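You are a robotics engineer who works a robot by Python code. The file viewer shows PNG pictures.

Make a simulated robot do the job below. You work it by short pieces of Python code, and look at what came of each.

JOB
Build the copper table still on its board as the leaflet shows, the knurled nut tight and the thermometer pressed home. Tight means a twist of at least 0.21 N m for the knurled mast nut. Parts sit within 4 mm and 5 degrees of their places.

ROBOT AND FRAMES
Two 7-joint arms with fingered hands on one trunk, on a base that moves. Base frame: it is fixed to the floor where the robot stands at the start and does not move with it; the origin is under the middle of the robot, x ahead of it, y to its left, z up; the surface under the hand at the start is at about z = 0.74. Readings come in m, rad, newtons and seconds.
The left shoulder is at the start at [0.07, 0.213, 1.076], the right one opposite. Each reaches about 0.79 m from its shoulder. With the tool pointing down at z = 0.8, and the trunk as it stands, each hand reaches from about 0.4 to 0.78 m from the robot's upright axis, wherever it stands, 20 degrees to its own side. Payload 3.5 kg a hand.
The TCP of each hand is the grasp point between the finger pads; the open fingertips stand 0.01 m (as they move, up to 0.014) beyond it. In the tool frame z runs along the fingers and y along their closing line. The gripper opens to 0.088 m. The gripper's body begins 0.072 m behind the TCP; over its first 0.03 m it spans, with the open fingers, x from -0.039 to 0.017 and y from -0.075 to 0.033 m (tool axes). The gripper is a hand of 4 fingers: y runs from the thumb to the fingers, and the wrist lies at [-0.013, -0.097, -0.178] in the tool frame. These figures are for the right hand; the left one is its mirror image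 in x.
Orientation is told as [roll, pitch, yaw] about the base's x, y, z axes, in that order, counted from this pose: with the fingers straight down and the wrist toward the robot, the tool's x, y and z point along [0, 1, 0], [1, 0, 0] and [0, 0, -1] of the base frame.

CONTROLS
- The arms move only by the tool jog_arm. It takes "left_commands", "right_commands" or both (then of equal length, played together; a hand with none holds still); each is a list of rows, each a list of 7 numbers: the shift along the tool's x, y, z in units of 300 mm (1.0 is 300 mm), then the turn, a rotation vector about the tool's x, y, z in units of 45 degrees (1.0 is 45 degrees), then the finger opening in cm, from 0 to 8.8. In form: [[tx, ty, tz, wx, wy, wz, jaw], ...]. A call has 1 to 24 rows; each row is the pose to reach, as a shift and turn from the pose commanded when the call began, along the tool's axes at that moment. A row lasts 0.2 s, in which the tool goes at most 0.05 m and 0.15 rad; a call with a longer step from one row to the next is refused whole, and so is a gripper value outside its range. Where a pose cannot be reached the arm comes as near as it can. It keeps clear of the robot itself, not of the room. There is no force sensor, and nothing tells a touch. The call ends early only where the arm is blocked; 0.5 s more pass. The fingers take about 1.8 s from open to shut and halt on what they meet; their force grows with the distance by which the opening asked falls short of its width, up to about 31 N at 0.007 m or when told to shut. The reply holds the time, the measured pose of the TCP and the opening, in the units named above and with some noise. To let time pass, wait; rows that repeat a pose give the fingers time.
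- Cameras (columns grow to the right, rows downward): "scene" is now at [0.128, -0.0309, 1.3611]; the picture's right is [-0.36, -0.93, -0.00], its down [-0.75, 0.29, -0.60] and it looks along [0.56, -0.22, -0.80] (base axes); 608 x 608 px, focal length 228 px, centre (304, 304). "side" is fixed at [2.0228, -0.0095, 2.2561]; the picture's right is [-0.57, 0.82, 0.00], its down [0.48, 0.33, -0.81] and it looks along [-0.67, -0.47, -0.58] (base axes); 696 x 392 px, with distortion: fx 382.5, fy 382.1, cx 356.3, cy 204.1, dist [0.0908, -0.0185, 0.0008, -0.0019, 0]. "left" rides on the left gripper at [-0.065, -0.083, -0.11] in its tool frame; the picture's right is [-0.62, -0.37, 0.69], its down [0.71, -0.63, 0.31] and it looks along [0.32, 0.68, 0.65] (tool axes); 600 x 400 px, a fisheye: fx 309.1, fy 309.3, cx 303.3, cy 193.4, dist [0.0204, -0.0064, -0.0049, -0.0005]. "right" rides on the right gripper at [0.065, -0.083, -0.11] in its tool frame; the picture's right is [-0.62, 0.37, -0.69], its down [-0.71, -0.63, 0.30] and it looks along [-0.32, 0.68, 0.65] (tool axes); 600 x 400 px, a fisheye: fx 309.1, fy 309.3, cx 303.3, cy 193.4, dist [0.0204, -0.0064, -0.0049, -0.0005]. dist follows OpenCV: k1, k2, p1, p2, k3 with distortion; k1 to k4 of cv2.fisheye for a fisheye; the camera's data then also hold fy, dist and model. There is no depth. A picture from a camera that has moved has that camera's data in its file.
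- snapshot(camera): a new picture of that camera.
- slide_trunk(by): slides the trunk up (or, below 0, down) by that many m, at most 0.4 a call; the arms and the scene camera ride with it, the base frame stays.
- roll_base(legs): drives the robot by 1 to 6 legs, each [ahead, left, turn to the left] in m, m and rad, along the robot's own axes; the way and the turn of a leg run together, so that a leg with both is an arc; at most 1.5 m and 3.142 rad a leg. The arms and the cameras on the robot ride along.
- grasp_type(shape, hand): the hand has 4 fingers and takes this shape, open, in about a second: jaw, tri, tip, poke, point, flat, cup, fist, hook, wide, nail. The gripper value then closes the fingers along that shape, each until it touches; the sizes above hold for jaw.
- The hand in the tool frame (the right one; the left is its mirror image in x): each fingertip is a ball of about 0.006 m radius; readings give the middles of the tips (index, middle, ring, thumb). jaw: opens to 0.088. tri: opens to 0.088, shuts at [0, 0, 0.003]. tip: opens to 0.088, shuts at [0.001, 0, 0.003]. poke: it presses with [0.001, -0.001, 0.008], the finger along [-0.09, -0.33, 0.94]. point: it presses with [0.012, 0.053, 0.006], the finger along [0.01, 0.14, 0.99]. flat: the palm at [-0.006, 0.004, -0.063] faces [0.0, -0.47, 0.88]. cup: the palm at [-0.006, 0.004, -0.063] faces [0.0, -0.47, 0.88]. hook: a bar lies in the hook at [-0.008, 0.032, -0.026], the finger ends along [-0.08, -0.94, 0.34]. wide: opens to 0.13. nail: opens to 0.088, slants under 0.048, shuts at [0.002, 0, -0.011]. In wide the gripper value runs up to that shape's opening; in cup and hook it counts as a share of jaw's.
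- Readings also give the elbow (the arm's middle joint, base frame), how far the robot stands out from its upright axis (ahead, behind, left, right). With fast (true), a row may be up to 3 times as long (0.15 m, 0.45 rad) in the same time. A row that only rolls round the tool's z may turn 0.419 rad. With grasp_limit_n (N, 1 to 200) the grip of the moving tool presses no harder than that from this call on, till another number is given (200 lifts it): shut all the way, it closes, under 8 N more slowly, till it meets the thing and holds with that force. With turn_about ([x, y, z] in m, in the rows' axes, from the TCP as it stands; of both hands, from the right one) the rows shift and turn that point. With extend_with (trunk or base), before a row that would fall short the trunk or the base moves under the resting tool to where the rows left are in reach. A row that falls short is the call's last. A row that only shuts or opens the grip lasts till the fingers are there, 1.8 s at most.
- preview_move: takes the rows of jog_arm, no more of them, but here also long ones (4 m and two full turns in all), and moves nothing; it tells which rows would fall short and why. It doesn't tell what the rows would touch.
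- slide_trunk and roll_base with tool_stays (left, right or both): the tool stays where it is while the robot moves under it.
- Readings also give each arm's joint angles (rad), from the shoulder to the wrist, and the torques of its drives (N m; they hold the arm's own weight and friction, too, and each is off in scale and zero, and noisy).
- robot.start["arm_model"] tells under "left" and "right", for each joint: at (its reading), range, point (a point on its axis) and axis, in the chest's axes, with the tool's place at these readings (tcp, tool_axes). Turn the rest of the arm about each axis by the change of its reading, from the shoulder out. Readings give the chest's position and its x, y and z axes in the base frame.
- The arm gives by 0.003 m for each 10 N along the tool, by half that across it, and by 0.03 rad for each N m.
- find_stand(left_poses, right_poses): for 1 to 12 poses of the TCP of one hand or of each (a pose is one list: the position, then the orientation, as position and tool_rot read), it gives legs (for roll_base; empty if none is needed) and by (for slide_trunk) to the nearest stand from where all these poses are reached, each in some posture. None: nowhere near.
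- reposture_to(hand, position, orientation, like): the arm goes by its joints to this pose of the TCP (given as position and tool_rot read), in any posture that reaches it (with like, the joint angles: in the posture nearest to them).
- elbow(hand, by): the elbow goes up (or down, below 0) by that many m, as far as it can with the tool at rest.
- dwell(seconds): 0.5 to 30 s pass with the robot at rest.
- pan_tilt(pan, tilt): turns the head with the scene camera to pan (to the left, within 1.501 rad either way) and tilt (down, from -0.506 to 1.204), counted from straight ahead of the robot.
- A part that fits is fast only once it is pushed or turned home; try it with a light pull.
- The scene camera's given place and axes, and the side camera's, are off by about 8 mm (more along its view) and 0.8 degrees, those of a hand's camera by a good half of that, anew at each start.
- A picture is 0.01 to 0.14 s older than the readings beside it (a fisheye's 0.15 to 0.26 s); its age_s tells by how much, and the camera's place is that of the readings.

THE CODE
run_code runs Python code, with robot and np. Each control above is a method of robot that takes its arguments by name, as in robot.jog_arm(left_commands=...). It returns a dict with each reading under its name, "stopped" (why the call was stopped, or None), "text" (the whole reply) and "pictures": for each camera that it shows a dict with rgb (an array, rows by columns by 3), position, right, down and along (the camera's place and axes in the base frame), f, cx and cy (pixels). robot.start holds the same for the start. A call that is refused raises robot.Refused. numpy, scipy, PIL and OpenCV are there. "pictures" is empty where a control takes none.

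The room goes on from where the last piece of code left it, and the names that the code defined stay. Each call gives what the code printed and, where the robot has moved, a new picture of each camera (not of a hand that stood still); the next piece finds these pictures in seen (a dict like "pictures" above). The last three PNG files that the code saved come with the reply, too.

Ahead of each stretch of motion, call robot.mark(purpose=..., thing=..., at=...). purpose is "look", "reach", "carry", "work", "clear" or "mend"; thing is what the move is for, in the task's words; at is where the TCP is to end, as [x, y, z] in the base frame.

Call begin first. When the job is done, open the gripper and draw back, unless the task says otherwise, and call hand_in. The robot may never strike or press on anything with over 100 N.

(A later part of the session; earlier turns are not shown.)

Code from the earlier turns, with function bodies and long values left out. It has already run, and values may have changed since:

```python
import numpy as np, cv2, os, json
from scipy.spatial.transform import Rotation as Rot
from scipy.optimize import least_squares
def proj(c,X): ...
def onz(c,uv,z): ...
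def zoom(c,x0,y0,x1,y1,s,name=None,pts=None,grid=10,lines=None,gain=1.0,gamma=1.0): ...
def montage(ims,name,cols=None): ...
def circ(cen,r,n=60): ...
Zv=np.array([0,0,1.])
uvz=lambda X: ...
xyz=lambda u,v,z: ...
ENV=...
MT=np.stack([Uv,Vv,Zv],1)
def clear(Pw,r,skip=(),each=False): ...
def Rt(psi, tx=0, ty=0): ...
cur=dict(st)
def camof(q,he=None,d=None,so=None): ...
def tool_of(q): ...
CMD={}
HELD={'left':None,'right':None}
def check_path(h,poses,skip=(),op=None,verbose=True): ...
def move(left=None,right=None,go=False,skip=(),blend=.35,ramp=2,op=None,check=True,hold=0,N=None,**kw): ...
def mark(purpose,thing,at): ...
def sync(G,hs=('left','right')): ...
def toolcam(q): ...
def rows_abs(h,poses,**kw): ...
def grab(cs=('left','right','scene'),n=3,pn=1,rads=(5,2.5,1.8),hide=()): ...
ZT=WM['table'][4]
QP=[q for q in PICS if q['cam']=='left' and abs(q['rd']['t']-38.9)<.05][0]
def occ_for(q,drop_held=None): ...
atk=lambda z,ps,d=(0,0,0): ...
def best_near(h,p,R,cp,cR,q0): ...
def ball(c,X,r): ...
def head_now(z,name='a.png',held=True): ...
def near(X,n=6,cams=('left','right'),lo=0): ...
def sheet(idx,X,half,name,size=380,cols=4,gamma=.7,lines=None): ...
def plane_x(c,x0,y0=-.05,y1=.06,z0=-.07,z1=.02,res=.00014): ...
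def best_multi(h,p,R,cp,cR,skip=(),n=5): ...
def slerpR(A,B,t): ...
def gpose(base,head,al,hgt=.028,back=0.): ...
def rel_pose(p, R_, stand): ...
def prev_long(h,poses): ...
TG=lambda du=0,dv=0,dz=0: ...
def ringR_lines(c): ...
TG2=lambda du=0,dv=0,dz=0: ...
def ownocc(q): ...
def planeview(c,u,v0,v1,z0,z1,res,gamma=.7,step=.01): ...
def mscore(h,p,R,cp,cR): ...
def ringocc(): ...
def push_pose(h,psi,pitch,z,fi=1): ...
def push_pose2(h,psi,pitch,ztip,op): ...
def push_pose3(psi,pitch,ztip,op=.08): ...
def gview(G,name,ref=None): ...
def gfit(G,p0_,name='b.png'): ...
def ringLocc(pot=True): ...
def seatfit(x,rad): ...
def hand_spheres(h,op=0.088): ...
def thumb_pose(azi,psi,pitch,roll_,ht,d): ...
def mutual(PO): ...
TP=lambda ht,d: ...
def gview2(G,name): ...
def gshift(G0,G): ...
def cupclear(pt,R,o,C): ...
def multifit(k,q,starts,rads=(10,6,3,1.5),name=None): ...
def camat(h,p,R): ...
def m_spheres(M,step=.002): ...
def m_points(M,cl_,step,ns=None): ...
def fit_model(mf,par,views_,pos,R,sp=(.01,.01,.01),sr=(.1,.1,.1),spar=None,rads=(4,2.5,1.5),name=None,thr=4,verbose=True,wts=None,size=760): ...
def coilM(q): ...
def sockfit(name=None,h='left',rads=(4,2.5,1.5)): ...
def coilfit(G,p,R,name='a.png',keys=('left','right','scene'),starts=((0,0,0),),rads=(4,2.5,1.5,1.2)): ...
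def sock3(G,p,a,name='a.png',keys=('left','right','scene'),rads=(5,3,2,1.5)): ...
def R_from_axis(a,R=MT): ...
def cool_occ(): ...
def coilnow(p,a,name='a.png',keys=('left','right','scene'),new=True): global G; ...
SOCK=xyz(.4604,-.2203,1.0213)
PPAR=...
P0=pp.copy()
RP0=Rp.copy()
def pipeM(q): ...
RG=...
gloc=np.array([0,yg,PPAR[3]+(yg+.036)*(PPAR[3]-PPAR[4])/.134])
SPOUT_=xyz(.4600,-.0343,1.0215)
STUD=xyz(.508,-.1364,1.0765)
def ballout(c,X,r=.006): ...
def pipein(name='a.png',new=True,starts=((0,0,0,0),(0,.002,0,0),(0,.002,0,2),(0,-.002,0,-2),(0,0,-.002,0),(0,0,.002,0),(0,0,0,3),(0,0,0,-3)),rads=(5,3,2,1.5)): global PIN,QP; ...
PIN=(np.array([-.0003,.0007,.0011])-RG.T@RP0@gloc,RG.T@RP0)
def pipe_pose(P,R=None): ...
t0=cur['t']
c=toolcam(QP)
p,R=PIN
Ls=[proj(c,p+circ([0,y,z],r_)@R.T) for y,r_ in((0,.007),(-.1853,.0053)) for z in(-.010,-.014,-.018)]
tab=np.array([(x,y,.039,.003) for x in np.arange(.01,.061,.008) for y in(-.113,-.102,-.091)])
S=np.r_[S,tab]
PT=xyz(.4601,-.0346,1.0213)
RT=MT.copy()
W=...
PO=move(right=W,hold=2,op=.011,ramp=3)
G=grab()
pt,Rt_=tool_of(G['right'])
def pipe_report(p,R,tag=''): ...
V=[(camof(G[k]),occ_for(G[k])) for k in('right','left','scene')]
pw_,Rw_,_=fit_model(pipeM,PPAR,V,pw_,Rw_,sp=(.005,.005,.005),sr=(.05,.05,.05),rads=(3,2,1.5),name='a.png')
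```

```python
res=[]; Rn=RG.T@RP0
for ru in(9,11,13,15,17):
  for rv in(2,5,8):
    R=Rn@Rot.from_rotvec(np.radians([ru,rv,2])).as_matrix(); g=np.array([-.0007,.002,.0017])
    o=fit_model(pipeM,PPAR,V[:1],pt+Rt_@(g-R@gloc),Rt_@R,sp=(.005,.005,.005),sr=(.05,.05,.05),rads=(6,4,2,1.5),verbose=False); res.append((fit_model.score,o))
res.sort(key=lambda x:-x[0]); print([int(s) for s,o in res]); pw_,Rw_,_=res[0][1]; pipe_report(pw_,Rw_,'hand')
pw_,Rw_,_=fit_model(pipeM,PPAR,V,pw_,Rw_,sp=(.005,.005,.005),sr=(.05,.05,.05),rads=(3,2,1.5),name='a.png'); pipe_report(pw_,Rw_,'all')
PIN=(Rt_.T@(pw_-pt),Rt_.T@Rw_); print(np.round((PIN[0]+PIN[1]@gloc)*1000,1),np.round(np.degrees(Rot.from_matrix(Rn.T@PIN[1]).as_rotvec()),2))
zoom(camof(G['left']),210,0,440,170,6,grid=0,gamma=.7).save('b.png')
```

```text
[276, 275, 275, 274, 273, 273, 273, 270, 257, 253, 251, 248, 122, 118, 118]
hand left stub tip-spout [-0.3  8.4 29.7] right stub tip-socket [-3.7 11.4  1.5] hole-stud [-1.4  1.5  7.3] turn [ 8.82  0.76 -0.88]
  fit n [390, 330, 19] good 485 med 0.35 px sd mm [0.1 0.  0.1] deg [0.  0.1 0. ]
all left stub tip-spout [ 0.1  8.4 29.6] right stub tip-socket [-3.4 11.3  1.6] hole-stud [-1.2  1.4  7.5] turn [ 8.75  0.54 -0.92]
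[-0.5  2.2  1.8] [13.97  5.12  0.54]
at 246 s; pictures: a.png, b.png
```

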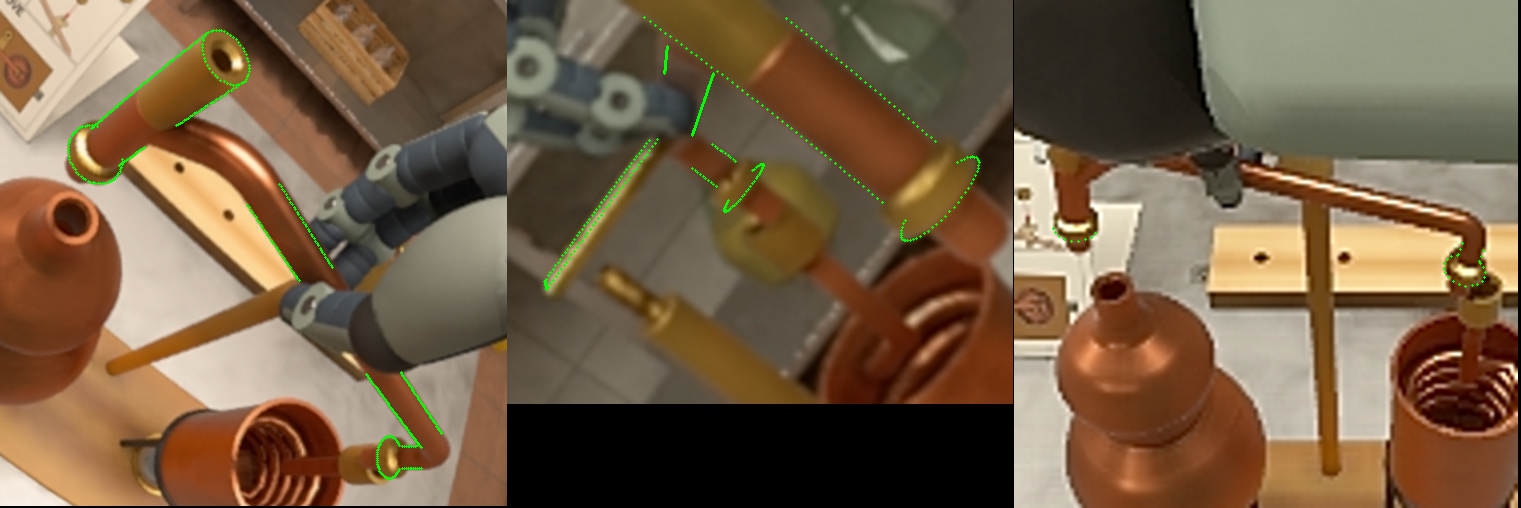

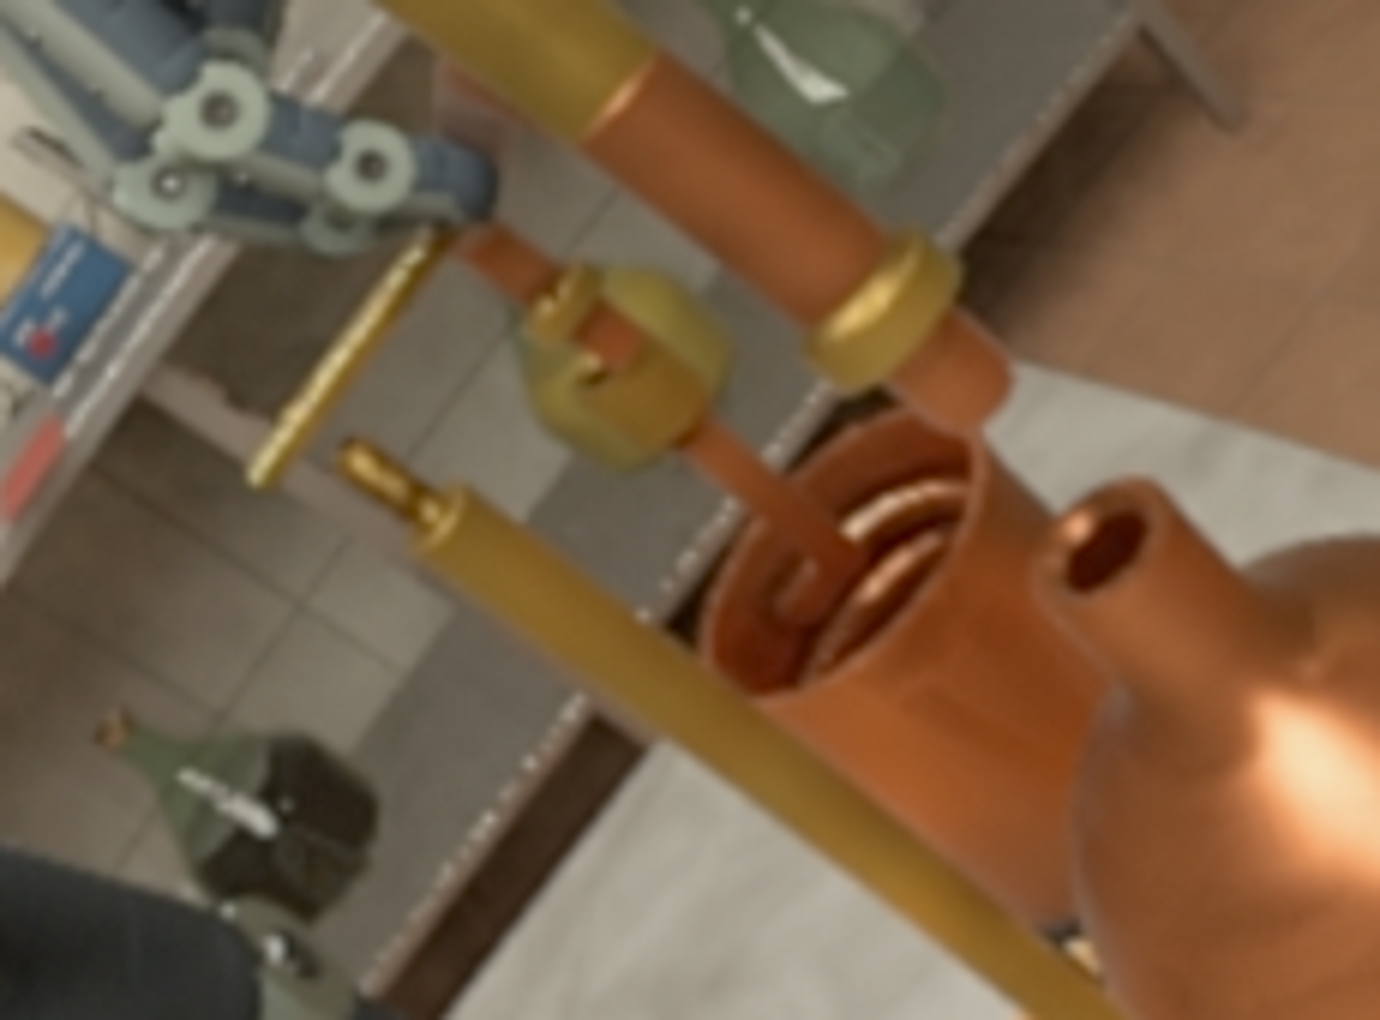

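```python
sync(G,('right',)); S=m_spheres(pipeM(np.r_[PPAR[:14],.012,.012,.006,.0055]),.006); S=np.r_[S,tab]; HELD['right']=np.c_[PIN[0]+S[:,:3]@PIN[1].T,S[:,3]]
P1=pipe_pose(PT+Zv*.029,RT); p0,R0_=CMD['right']
print(prev_long('right',[P1,pipe_pose(PT,RT)]))
rows=[(p0,R0_,0)]*2+[(p0+(P1[0]-p0)*t,slerpR(R0_,P1[1],t),0) for t in(.1,.3,.55,.78,.93,1,1,1)]
check_path('right',rows,op=.011)
mark('mend','pipe',P1[0])
r=rows_abs('right',rows,grasp_limit_n=18)
def pipenow(name='a.png',grid=((0,0),(2,0),(4,0),(-2,0),(0,2.5),(0,-2.5),(7,0),(9,0))):
    global G,PIN,pw_,Rw_,V
    G=grab(); pt,Rt_=tool_of(G['right']); V=[(camof(G[k]),occ_for(G[k])) for k in('right','left','scene')]; res=[]; g=PIN[0]+PIN[1]@gloc
    for ru,rv in grid:
        R=PIN[1]@Rot.from_rotvec(np.radians([ru,rv,0])).as_matrix()
        o=fit_model(pipeM,PPAR,V[:1],pt+Rt_@(g-R@gloc),Rt_@R,sp=(.005,.005,.005),sr=(.05,.05,.05),rads=(6,4,2,1.5),verbose=False); res.append((fit_model.score,o))
    res.sort(key=lambda x:-x[0]); print([int(s) for s,o in res]); pw_,Rw_,_=res[0][1]; pipe_report(pw_,Rw_,'hand')
    pw_,Rw_,_=fit_model(pipeM,PPAR,V,pw_,Rw_,sp=(.005,.005,.005),sr=(.05,.05,.05),rads=(3,2,1.5),name=name); pipe_report(pw_,Rw_,'all')
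    PIN=(Rt_.T@(pw_-pt),Rt_.T@Rw_); print('in hand',np.round((PIN[0]+PIN[1]@gloc)*1000,1),np.round(np.degrees(Rot.from_matrix(Rn.T@PIN[1]).as_rotvec()),2),cur['right_fingertips'])
    zoom(camof(G['left']),210,0,440,170,6,grid=0,gamma=.7).save('b.png')
pipenow()
```

```text
sync right [-0.7  0.6 -2. ] [-5. -0. -2.]
every row is in reach
right 10 rows; hand (0.04, 'mast', 7) arm (0.213, 'mast', 0) held (0.0, 'coil', 0) ikerr 0.0000 margin 0.21 [ 2.76 -0.15  1.22  1.64  1.22 -0.44  0.13]
right at [ 0.4577 -0.1039  1.0982] read-cmd [ 0.6 -1.4 -1.3] [-0. -4. -2.] w 0.0052 tq [8.83, 7.12, 1.73, -5.09, 0.32, 0.6, 0.07] t 248.6
[(147, 0.08), (92, 0.08), (70, 0.13)]
{'left': [-0.6, 0.5, -0.1, -0.1, 1.0, 0.0], 'right': [0.1, -0.0, 0.2, 0.3, -0.5, -0.2], 'scene': [0.2, -0.1, -0.0, 0.0, -0.4, 0.2]}
[94, 94, 94, 84, 71, 70, 68, 58]
hand left stub tip-spout [ 3.2 -0.5 13.2] right stub tip-socket [ 7.   0.3 11.2] hole-stud [4.9 0.1 7. ] turn [ 0.7  -0.62  1.28]
  fit n [148, 163] good 156 med 0.50 px sd mm [0.1 0.1 0.1] deg [0.1 0.2 0.1]
all left stub tip-spout [ 1.7 -0.3 13.1] right stub tip-socket [ 7.9  0.6 10. ] hole-stud [5.6 0.7 5.5] turn [1.03 0.35 2.04]
in hand [-0.3  6.5  7.3] [15.11  5.65  2.66] [[0.0067, 0.006, 0.0024], [-0.0084, 0.0026, 0.0003], [-0.0208, -0.0038, -0.0554], [0.0003, 0.0003, -0.0007]]
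at 249 s; pictures: scene, right, side, a.png, b.png
```

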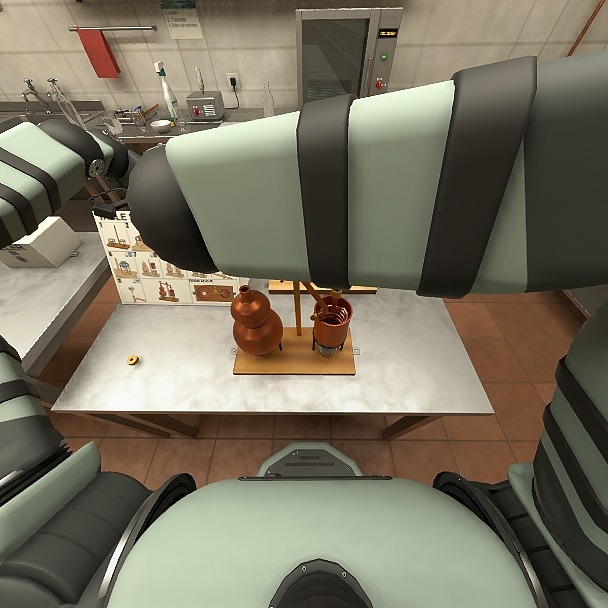

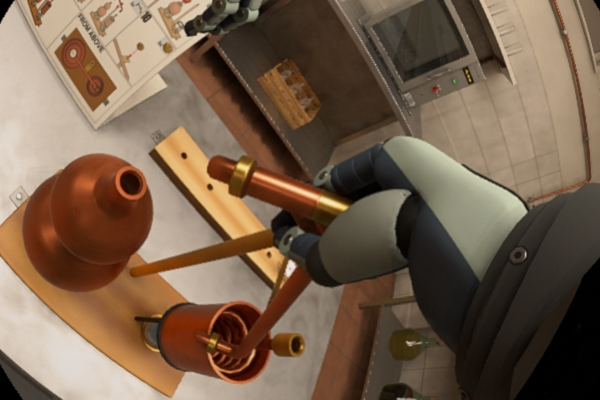

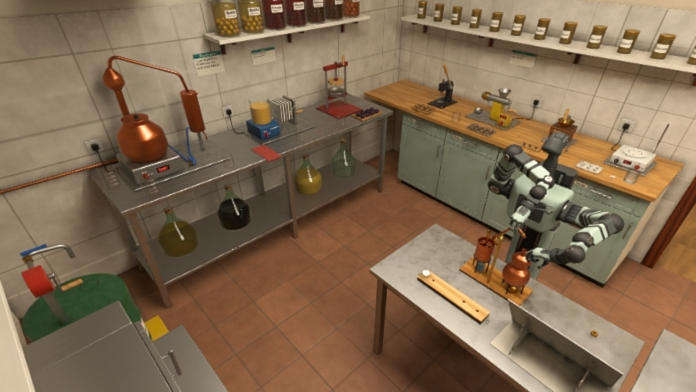

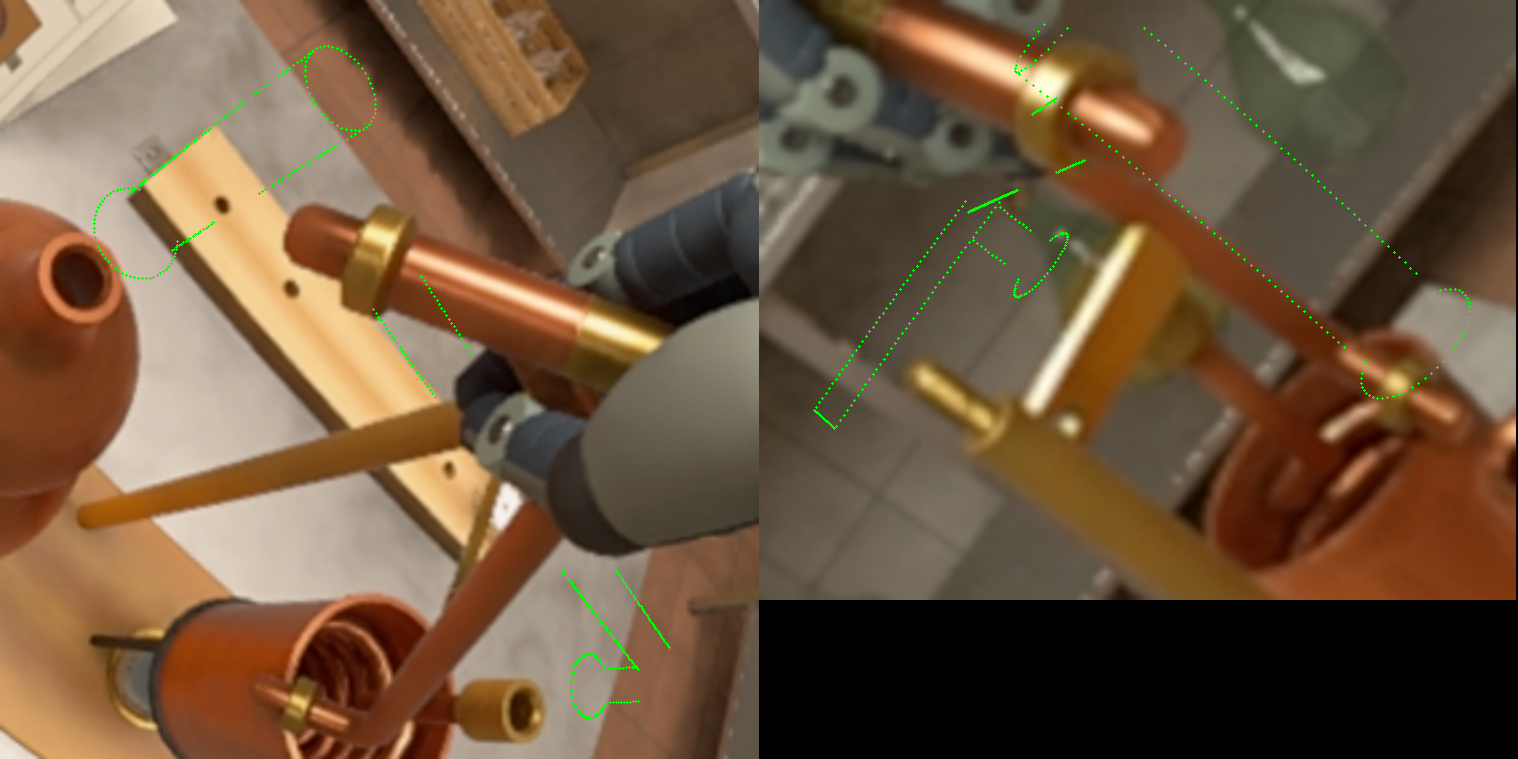

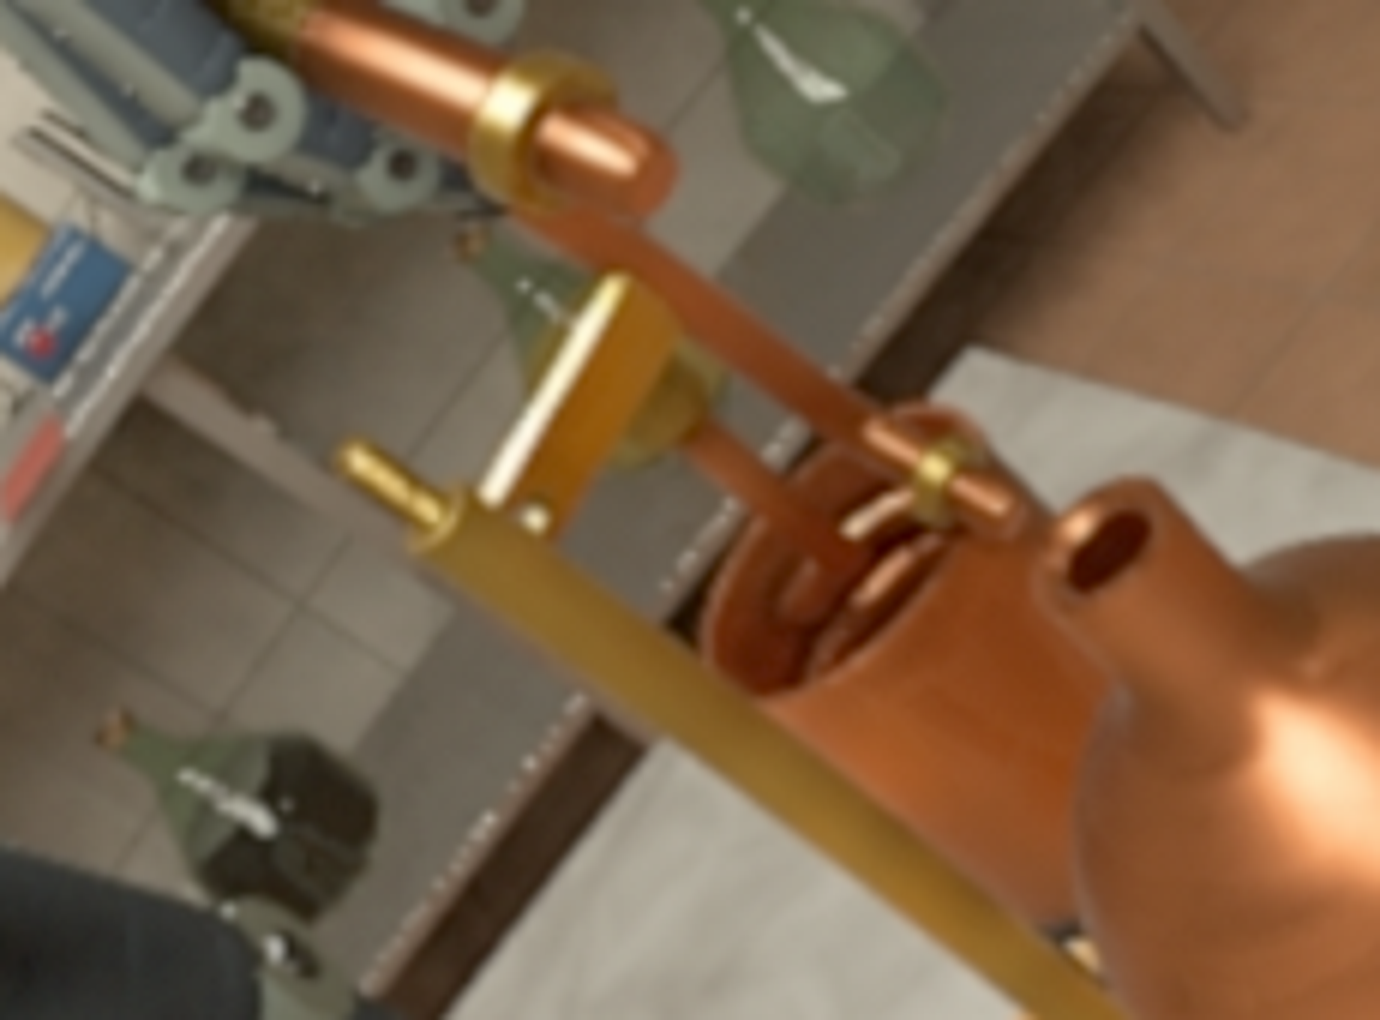

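```python
cR_,cL_,cS_=[camof(G[k]) for k in('right','left','scene')]
Lp=np.array([[0,0,.003],[0,0,-.0115],[0,-.1853,.003],[0,-.1853,-.0115],[.048,-.102,.038]])
oR=np.array([(242,176),(213,166),(214,344),(199,339)]); oL=np.array([(299.6,21.2),(317,29.2),(366.2,79.2),(378.2,85.8),(298.6,85.8)])
def ff(x):
    X=x[:3]+Lp@(MT@Rot.from_rotvec(x[3:]).as_matrix()).T; return np.r_[(proj(cR_,X[:4])-oR).ravel(),(proj(cL_,X)-oL).ravel()]
s=least_squares(ff,np.r_[xyz(.46,-.04,1.11),.8,0,0],x_scale=[.01]*3+[.1]*3); print(np.round(s.fun,1)); pw_,Rw_=s.x[:3],MT@Rot.from_rotvec(s.x[3:]).as_matrix()
PPAR[14:]=[.0115,.0115,.006,.0055]
pw_,Rw_,_=fit_model(pipeM,PPAR,V[:2],pw_,Rw_,sp=(.005,.005,.005),sr=(.05,.05,.05),rads=(4,3,2,1.5),name='a.png')
pt,Rt_=tool_of(G['right']); PIN=(Rt_.T@(pw_-pt),Rt_.T@Rw_)
print('turn',np.round(np.degrees(Rot.from_matrix(MT.T@Rw_).as_rotvec()),1)); 
KP={'well top':(0,0,.0696),'junction':(0,-.005,.032),'bend':(0,-.03,.052),'old pinch':gloc,'tabL':(0,-.089,.04),'hole':(.048,-.102,.04),'tab end':(.06,-.102,.04),'elbow':(0,-.18,.03),'Rtip':(0,-.1853,-.0115),'Ltip':(0,0,-.0115),'com':(.003,-.083,.034)}
for k,v_ in KP.items(): print(k,np.round(uvz(pw_+Rw_@v_),4),'tool',np.round((PIN[0]+PIN[1]@v_)*1000,1))
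print(np.round(uvz(pt),4),cur['right_fingertips'],cur['right_gripper_width'],[G[k]['raw'].get('age_s') for k in G])
Ls=[proj(cS_,pw_+np.array([(0,0,.0696),(0,0,-.0115)])@Rw_.T),proj(cS_,pw_+np.array([(0,-.03,.052),(0,-.175,.032),(0,-.1853,.02),(0,-.1853,-.0115)])@Rw_.T)]
zoom(cS_,270,270,370,370,9,lines=Ls,grid=0,gamma=.7).save('b.png'); zoom(cR_,190,130,420,390,4.5,grid=0,gamma=.6).save('c.png')
```

```text
[ 0.2 -0.3  1.3  0.2 -0.3 -0.3 -0.2 -0.9  2.   0.8  0.7 -0.6  1.2 -0.3
 -1.1 -1.6 -0.9  0.3]
  fit n [446, 312] good 494 med 0.34 px sd mm [0.1 0.1 0.1] deg [0.  0.1 0. ]
turn [49.5  6.3 -5.9]
well top [ 0.4661 -0.115   1.1408] tool [-15.2  12.9 -40.4]
junction [ 0.4634 -0.0896  1.1128] tool [ 13.2   7.4 -15.9]
bend [ 0.4611 -0.1209  1.1068] tool [-17.3   4.6  -6.7]
old pinch [ 0.4554 -0.1424  1.0731] tool [-35.   -4.3  28.5]
tabL [ 0.4525 -0.1498  1.0547] tool [-40.3  -8.9  47.2]
hole [ 0.4982 -0.1604  1.0383] tool [-48.4  35.   69.1]
tab end [ 0.5101 -0.1609  1.0366] tool [-48.6  46.7  71.9]
elbow [ 0.4397 -0.2008  0.9798] tool [-82.9 -28.9 125.8]
Rtip [ 0.4367 -0.1726  0.9491] tool [-51.4 -34.9 152.7]
Ltip [ 0.4617 -0.0531  1.0885] tool [52.1  3.3  3.8]
com [ 0.4559 -0.1415  1.055 ] tool [-32.1  -5.5  46.4]
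[ 0.4573 -0.1045  1.0978] [[0.0067, 0.006, 0.0024], [-0.0084, 0.0026, 0.0003], [-0.0208, -0.0038, -0.0554], [0.0003, 0.0003, -0.0007]] 0.0052 [0.248, 0.193, 0.047]
at 249 s; pictures: a.png, b.png, c.png
```

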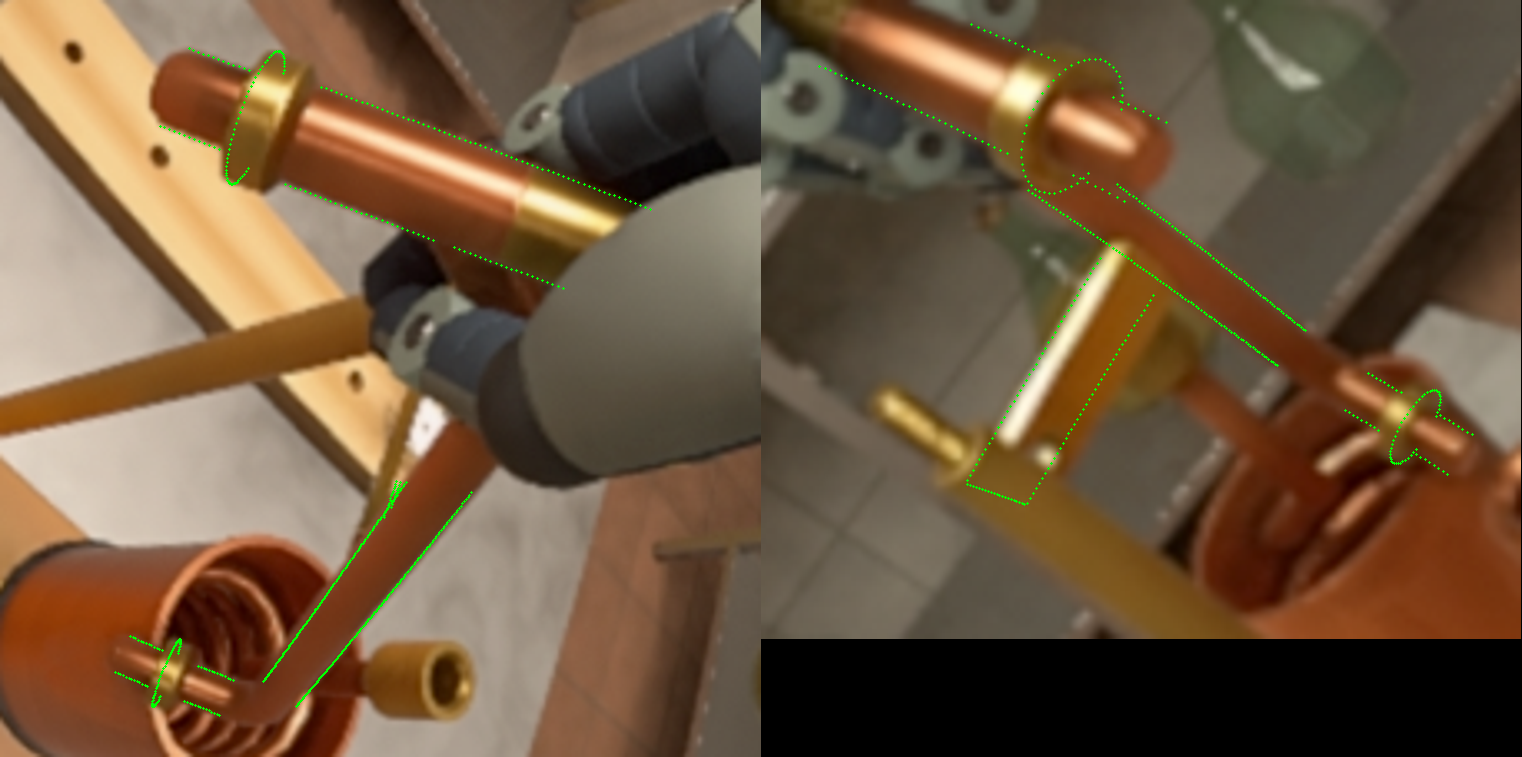

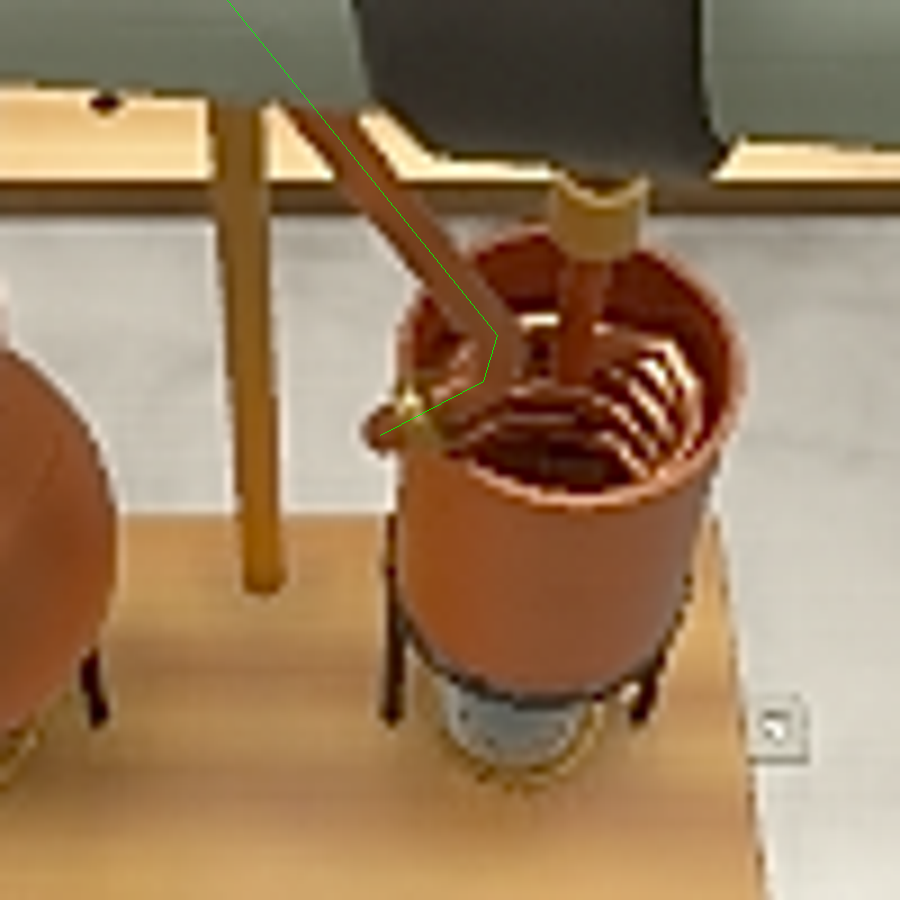

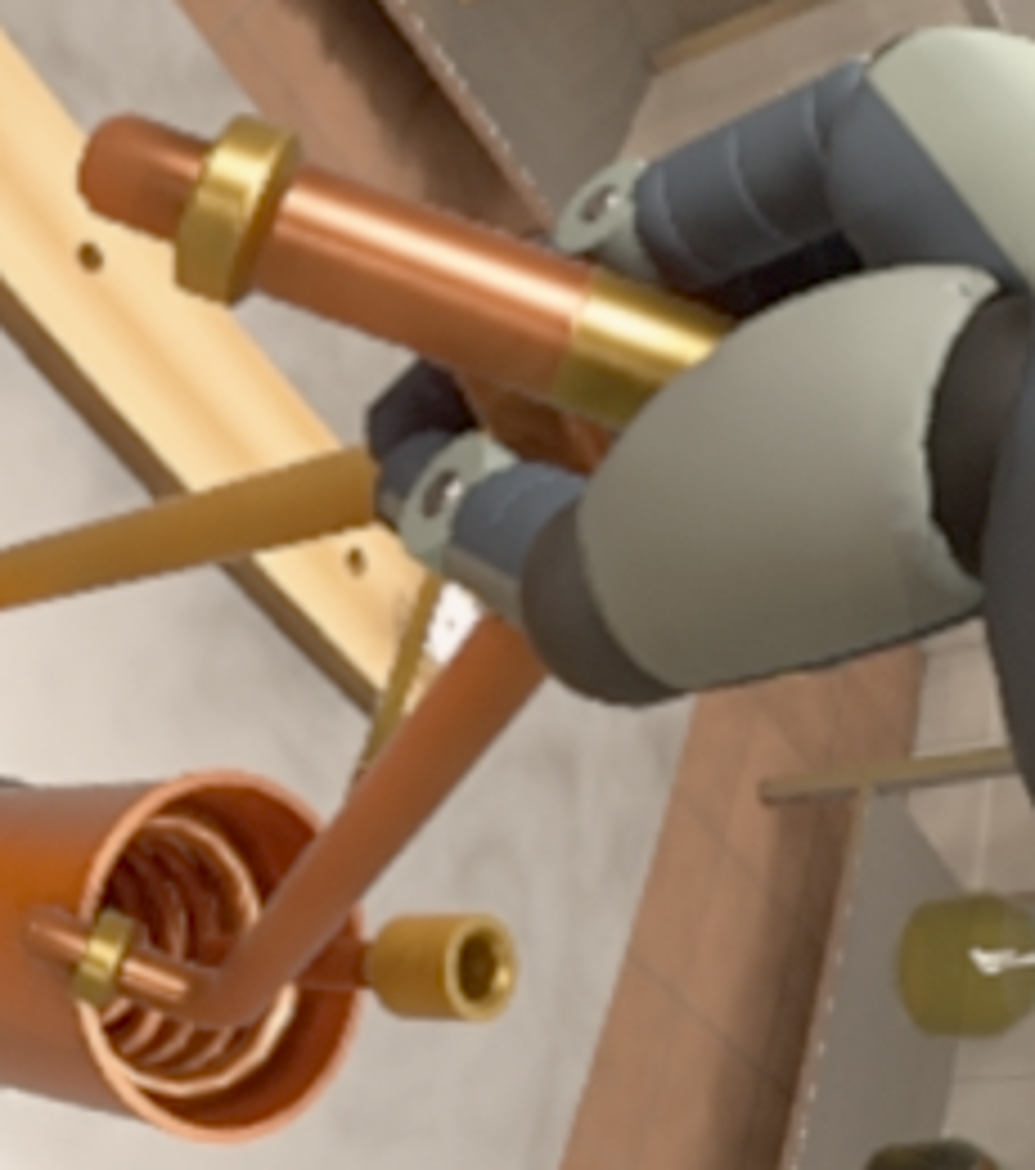

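```python
print(ENV['table'],ENV['board']); print([np.round(uvz(onz(cS_,np.array(x),ZT)),3) for x in((427,256),(493,413),(460,334))] if True else '')
sync(G,('right',)); p0,R0_=CMD['right']; print(np.round(MT.T@R0_,3))
U_=xyz(1,0,0); rot=lambda ax,d:Rot.from_rotvec(np.array(ax)*np.radians(d)).as_matrix()
S=m_spheres(pipeM(PPAR),.005); PS=np.r_[S,tab,[(0,0,.003,.0105),(0,-.1853,.003,.0105)]]
Hl=Rw_.T@(p0+R0_@np.array([0,.004,-.010])-pw_); print('hook in pipe',np.round(Hl,4)); Fl=np.array([0,-.1853,.003]); F0=pw_+Rw_@Fl; print('collar',np.round(uvz(F0),4))
def hang(H,theta,psi=0,lat=4):
    R=MT@rot([0,0,1],psi)@rot([0,1,0],lat)@rot([1,0,0],theta); return H-R@Hl,R
def handat(H,rho,psi=0,pit=0):
    R=MT@rot([0,0,1],psi)@rot([0,1,0],-pit)@rot([1,0,0],rho)@MT.T@Rt(0); return H-R@np.array([0,.004,-.010]),R
print(np.round(MT.T@handat(p0,7.66)[1],3))
H0=p0+R0_@np.array([0,.004,-.010]); print(np.round(uvz(H0),4),np.linalg.norm(H0-F0))
for H,th in[(xyz(.45,-.135,1.120),60),(xyz(.442,-.17,1.130),72),(xyz(.436,-.19,1.142),82),(xyz(.42,-.205,1.165),90),(xyz(.41,-.26,1.17),92),(xyz(.43,-.34,1.14),92)]:
    p,R=hang(H,th); print(np.round(uvz(H),3),th,'collar',np.round(uvz(p+R@Fl),3),clear(p+PS[:,:3]@R.T,PS[:,3],each=True))
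```

```text
[('box', array([ 0.29197675, -0.63194824,  0.66      ]), array([0.88750744, 0.50258848, 0.74010236]))] [('box', array([ 0.38470231, -0.29453499,  0.74010236]), array([0.53500508, 0.0455452 , 0.75334283]))]
[array([ 0.88 , -0.652,  0.74 ]), array([ 0.29 , -0.627,  0.74 ]), array([ 0.516, -0.637,  0.74 ])]
sync right [-0.4 -0.6 -0.4] [-0. -7. -1.]
[[ 0.013  0.995  0.096]
 [ 0.994 -0.002 -0.112]
 [-0.111  0.097 -0.989]]
hook in pipe [-0.0017 -0.0178  0.0393]
collar [ 0.4375 -0.1836  0.9584]
[[ 0.     1.    -0.   ]
 [ 0.991 -0.     0.133]
 [ 0.133 -0.    -0.991]]
[ 0.4604 -0.1033  1.1081] 0.17138288760515985
[ 0.45  -0.135  1.12 ] 60 collar [ 0.44  -0.187  0.957] {'mast': np.float64(0.025), 'cooler': np.float64(-0.004), 'coil': np.float64(0.01)}
[ 0.442 -0.17   1.13 ] 72 collar [ 0.432 -0.187  0.96 ] {'cooler': np.float64(-0.001), 'coil': np.float64(0.012)}
[ 0.436 -0.19   1.142] 82 collar [ 0.426 -0.177  0.971] {'cooler': np.float64(0.014), 'coil': np.float64(0.019)}
[ 0.42  -0.205  1.165] 90 collar [ 0.41  -0.169  0.998] {}
[ 0.41 -0.26  1.17] 92 collar [ 0.4   -0.218  1.004] {}
[ 0.43 -0.34  1.14] 92 collar [ 0.42  -0.298  0.974] {}
at 249 s; pictures: none, as the robot has not moved
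```

```python
HELD['right']=None
WP=[(xyz(.45,-.135,1.121),8,60),(xyz(.442,-.17,1.131),22,72),(xyz(.436,-.194,1.144),34,82),(xyz(.426,-.205,1.158),40,90)]
W=[handat(H,rho,0,-4)+(0,.22) for H,rho,th in WP]
PO=move(right=W,hold=2,op=.005,ramp=3); print(len(PO['right']))
print(prev_long('right',[(w[0],w[1]) for w in W]+[handat(xyz(.415,-.27,1.17),42),handat(xyz(.45,-.40,1.12),42,15),handat(xyz(.54,-.54,.93),42,25),handat(xyz(.50,-.47,.89),10,25),handat(xyz(.47,-.40,.80),-22,25,-5)]))
```

```text
right 17 rows; hand (0.041, 'mast', 0) arm (0.215, 'mast', 0) held (9.0,) ikerr 0.0000 margin 0.20 [ 2.59  0.8   1.45  2.17  0.98 -0.31  0.42]
preview: every row is in reach
17
every row is in reach
at 249 s; pictures: scene, side
```

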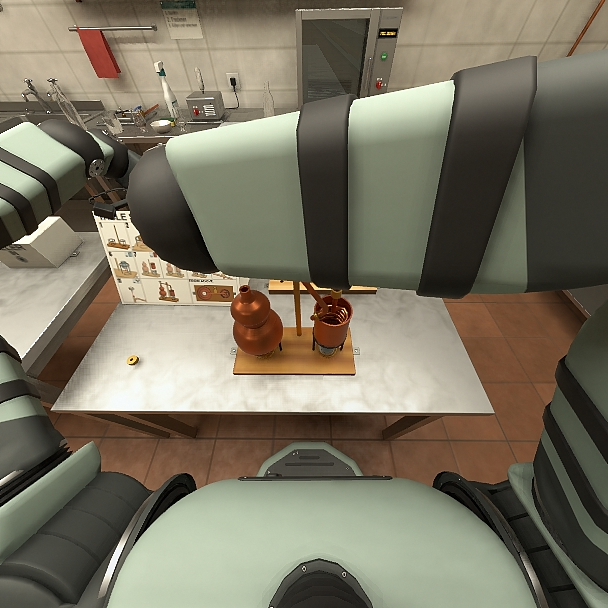

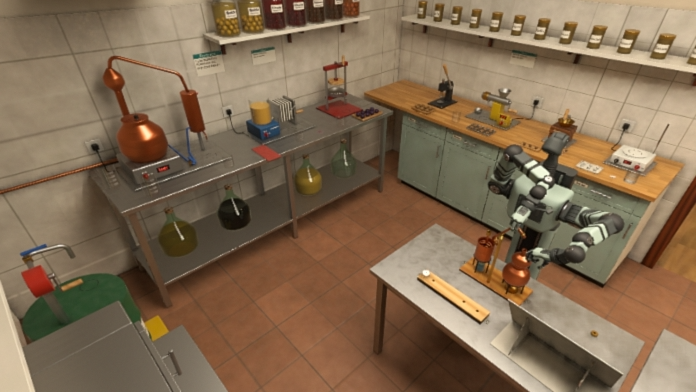

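```python
mark('mend','pipe',handat(xyz(.47,-.40,.80),-22,25,-5)[0])
r=move(right=W[:3],hold=2,op=.005,ramp=3,go=True)
G=grab(); cR_,cL_,cS_=[camof(G[k]) for k in('right','left','scene')]
zoom(cR_,120,90,420,400,3.5,grid=20,gamma=.7).save('a.png'); zoom(cL_,210,0,440,170,5,grid=20,gamma=.7).save('b.png'); zoom(cS_,280,200,400,370,6,grid=10,gamma=.7).save('c.png'); print(cur['right_fingertips'])
```

```text
right 15 rows; hand (0.041, 'mast', 0) arm (0.215, 'mast', 0) held (9.0,) ikerr 0.0000 margin 0.20 [ 2.6   0.69  1.4   2.12  1.   -0.31  0.38]
right at [ 0.4314 -0.1884  1.136 ] read-cmd mm [ 2.1 -1.8  0.4] mrad [3. 3. 3.] w 0.0001 t 252.3
NOTE ["right joints allow a turn about the tool's z of: [1.571, -4.538]"]
[(156, 0.1), (127, 0.09), (214, 0.11)]
{'left': [-0.5, 0.8, -0.4, 0.6, 1.1, 0.3], 'right': [0.6, -0.0, -0.9, -0.9, -1.6, -0.9], 'scene': [-0.1, -0.1, -0.1, -0.3, -0.1, 0.3]}
[[0.0023, 0.0067, 0.0038], [-0.008, 0.0005, -0.0002], [-0.0208, -0.0038, -0.0554], [0.0, 0.0023, 0.0]]
at 252 s; pictures: scene, right, side, a.png, b.png, c.png
```

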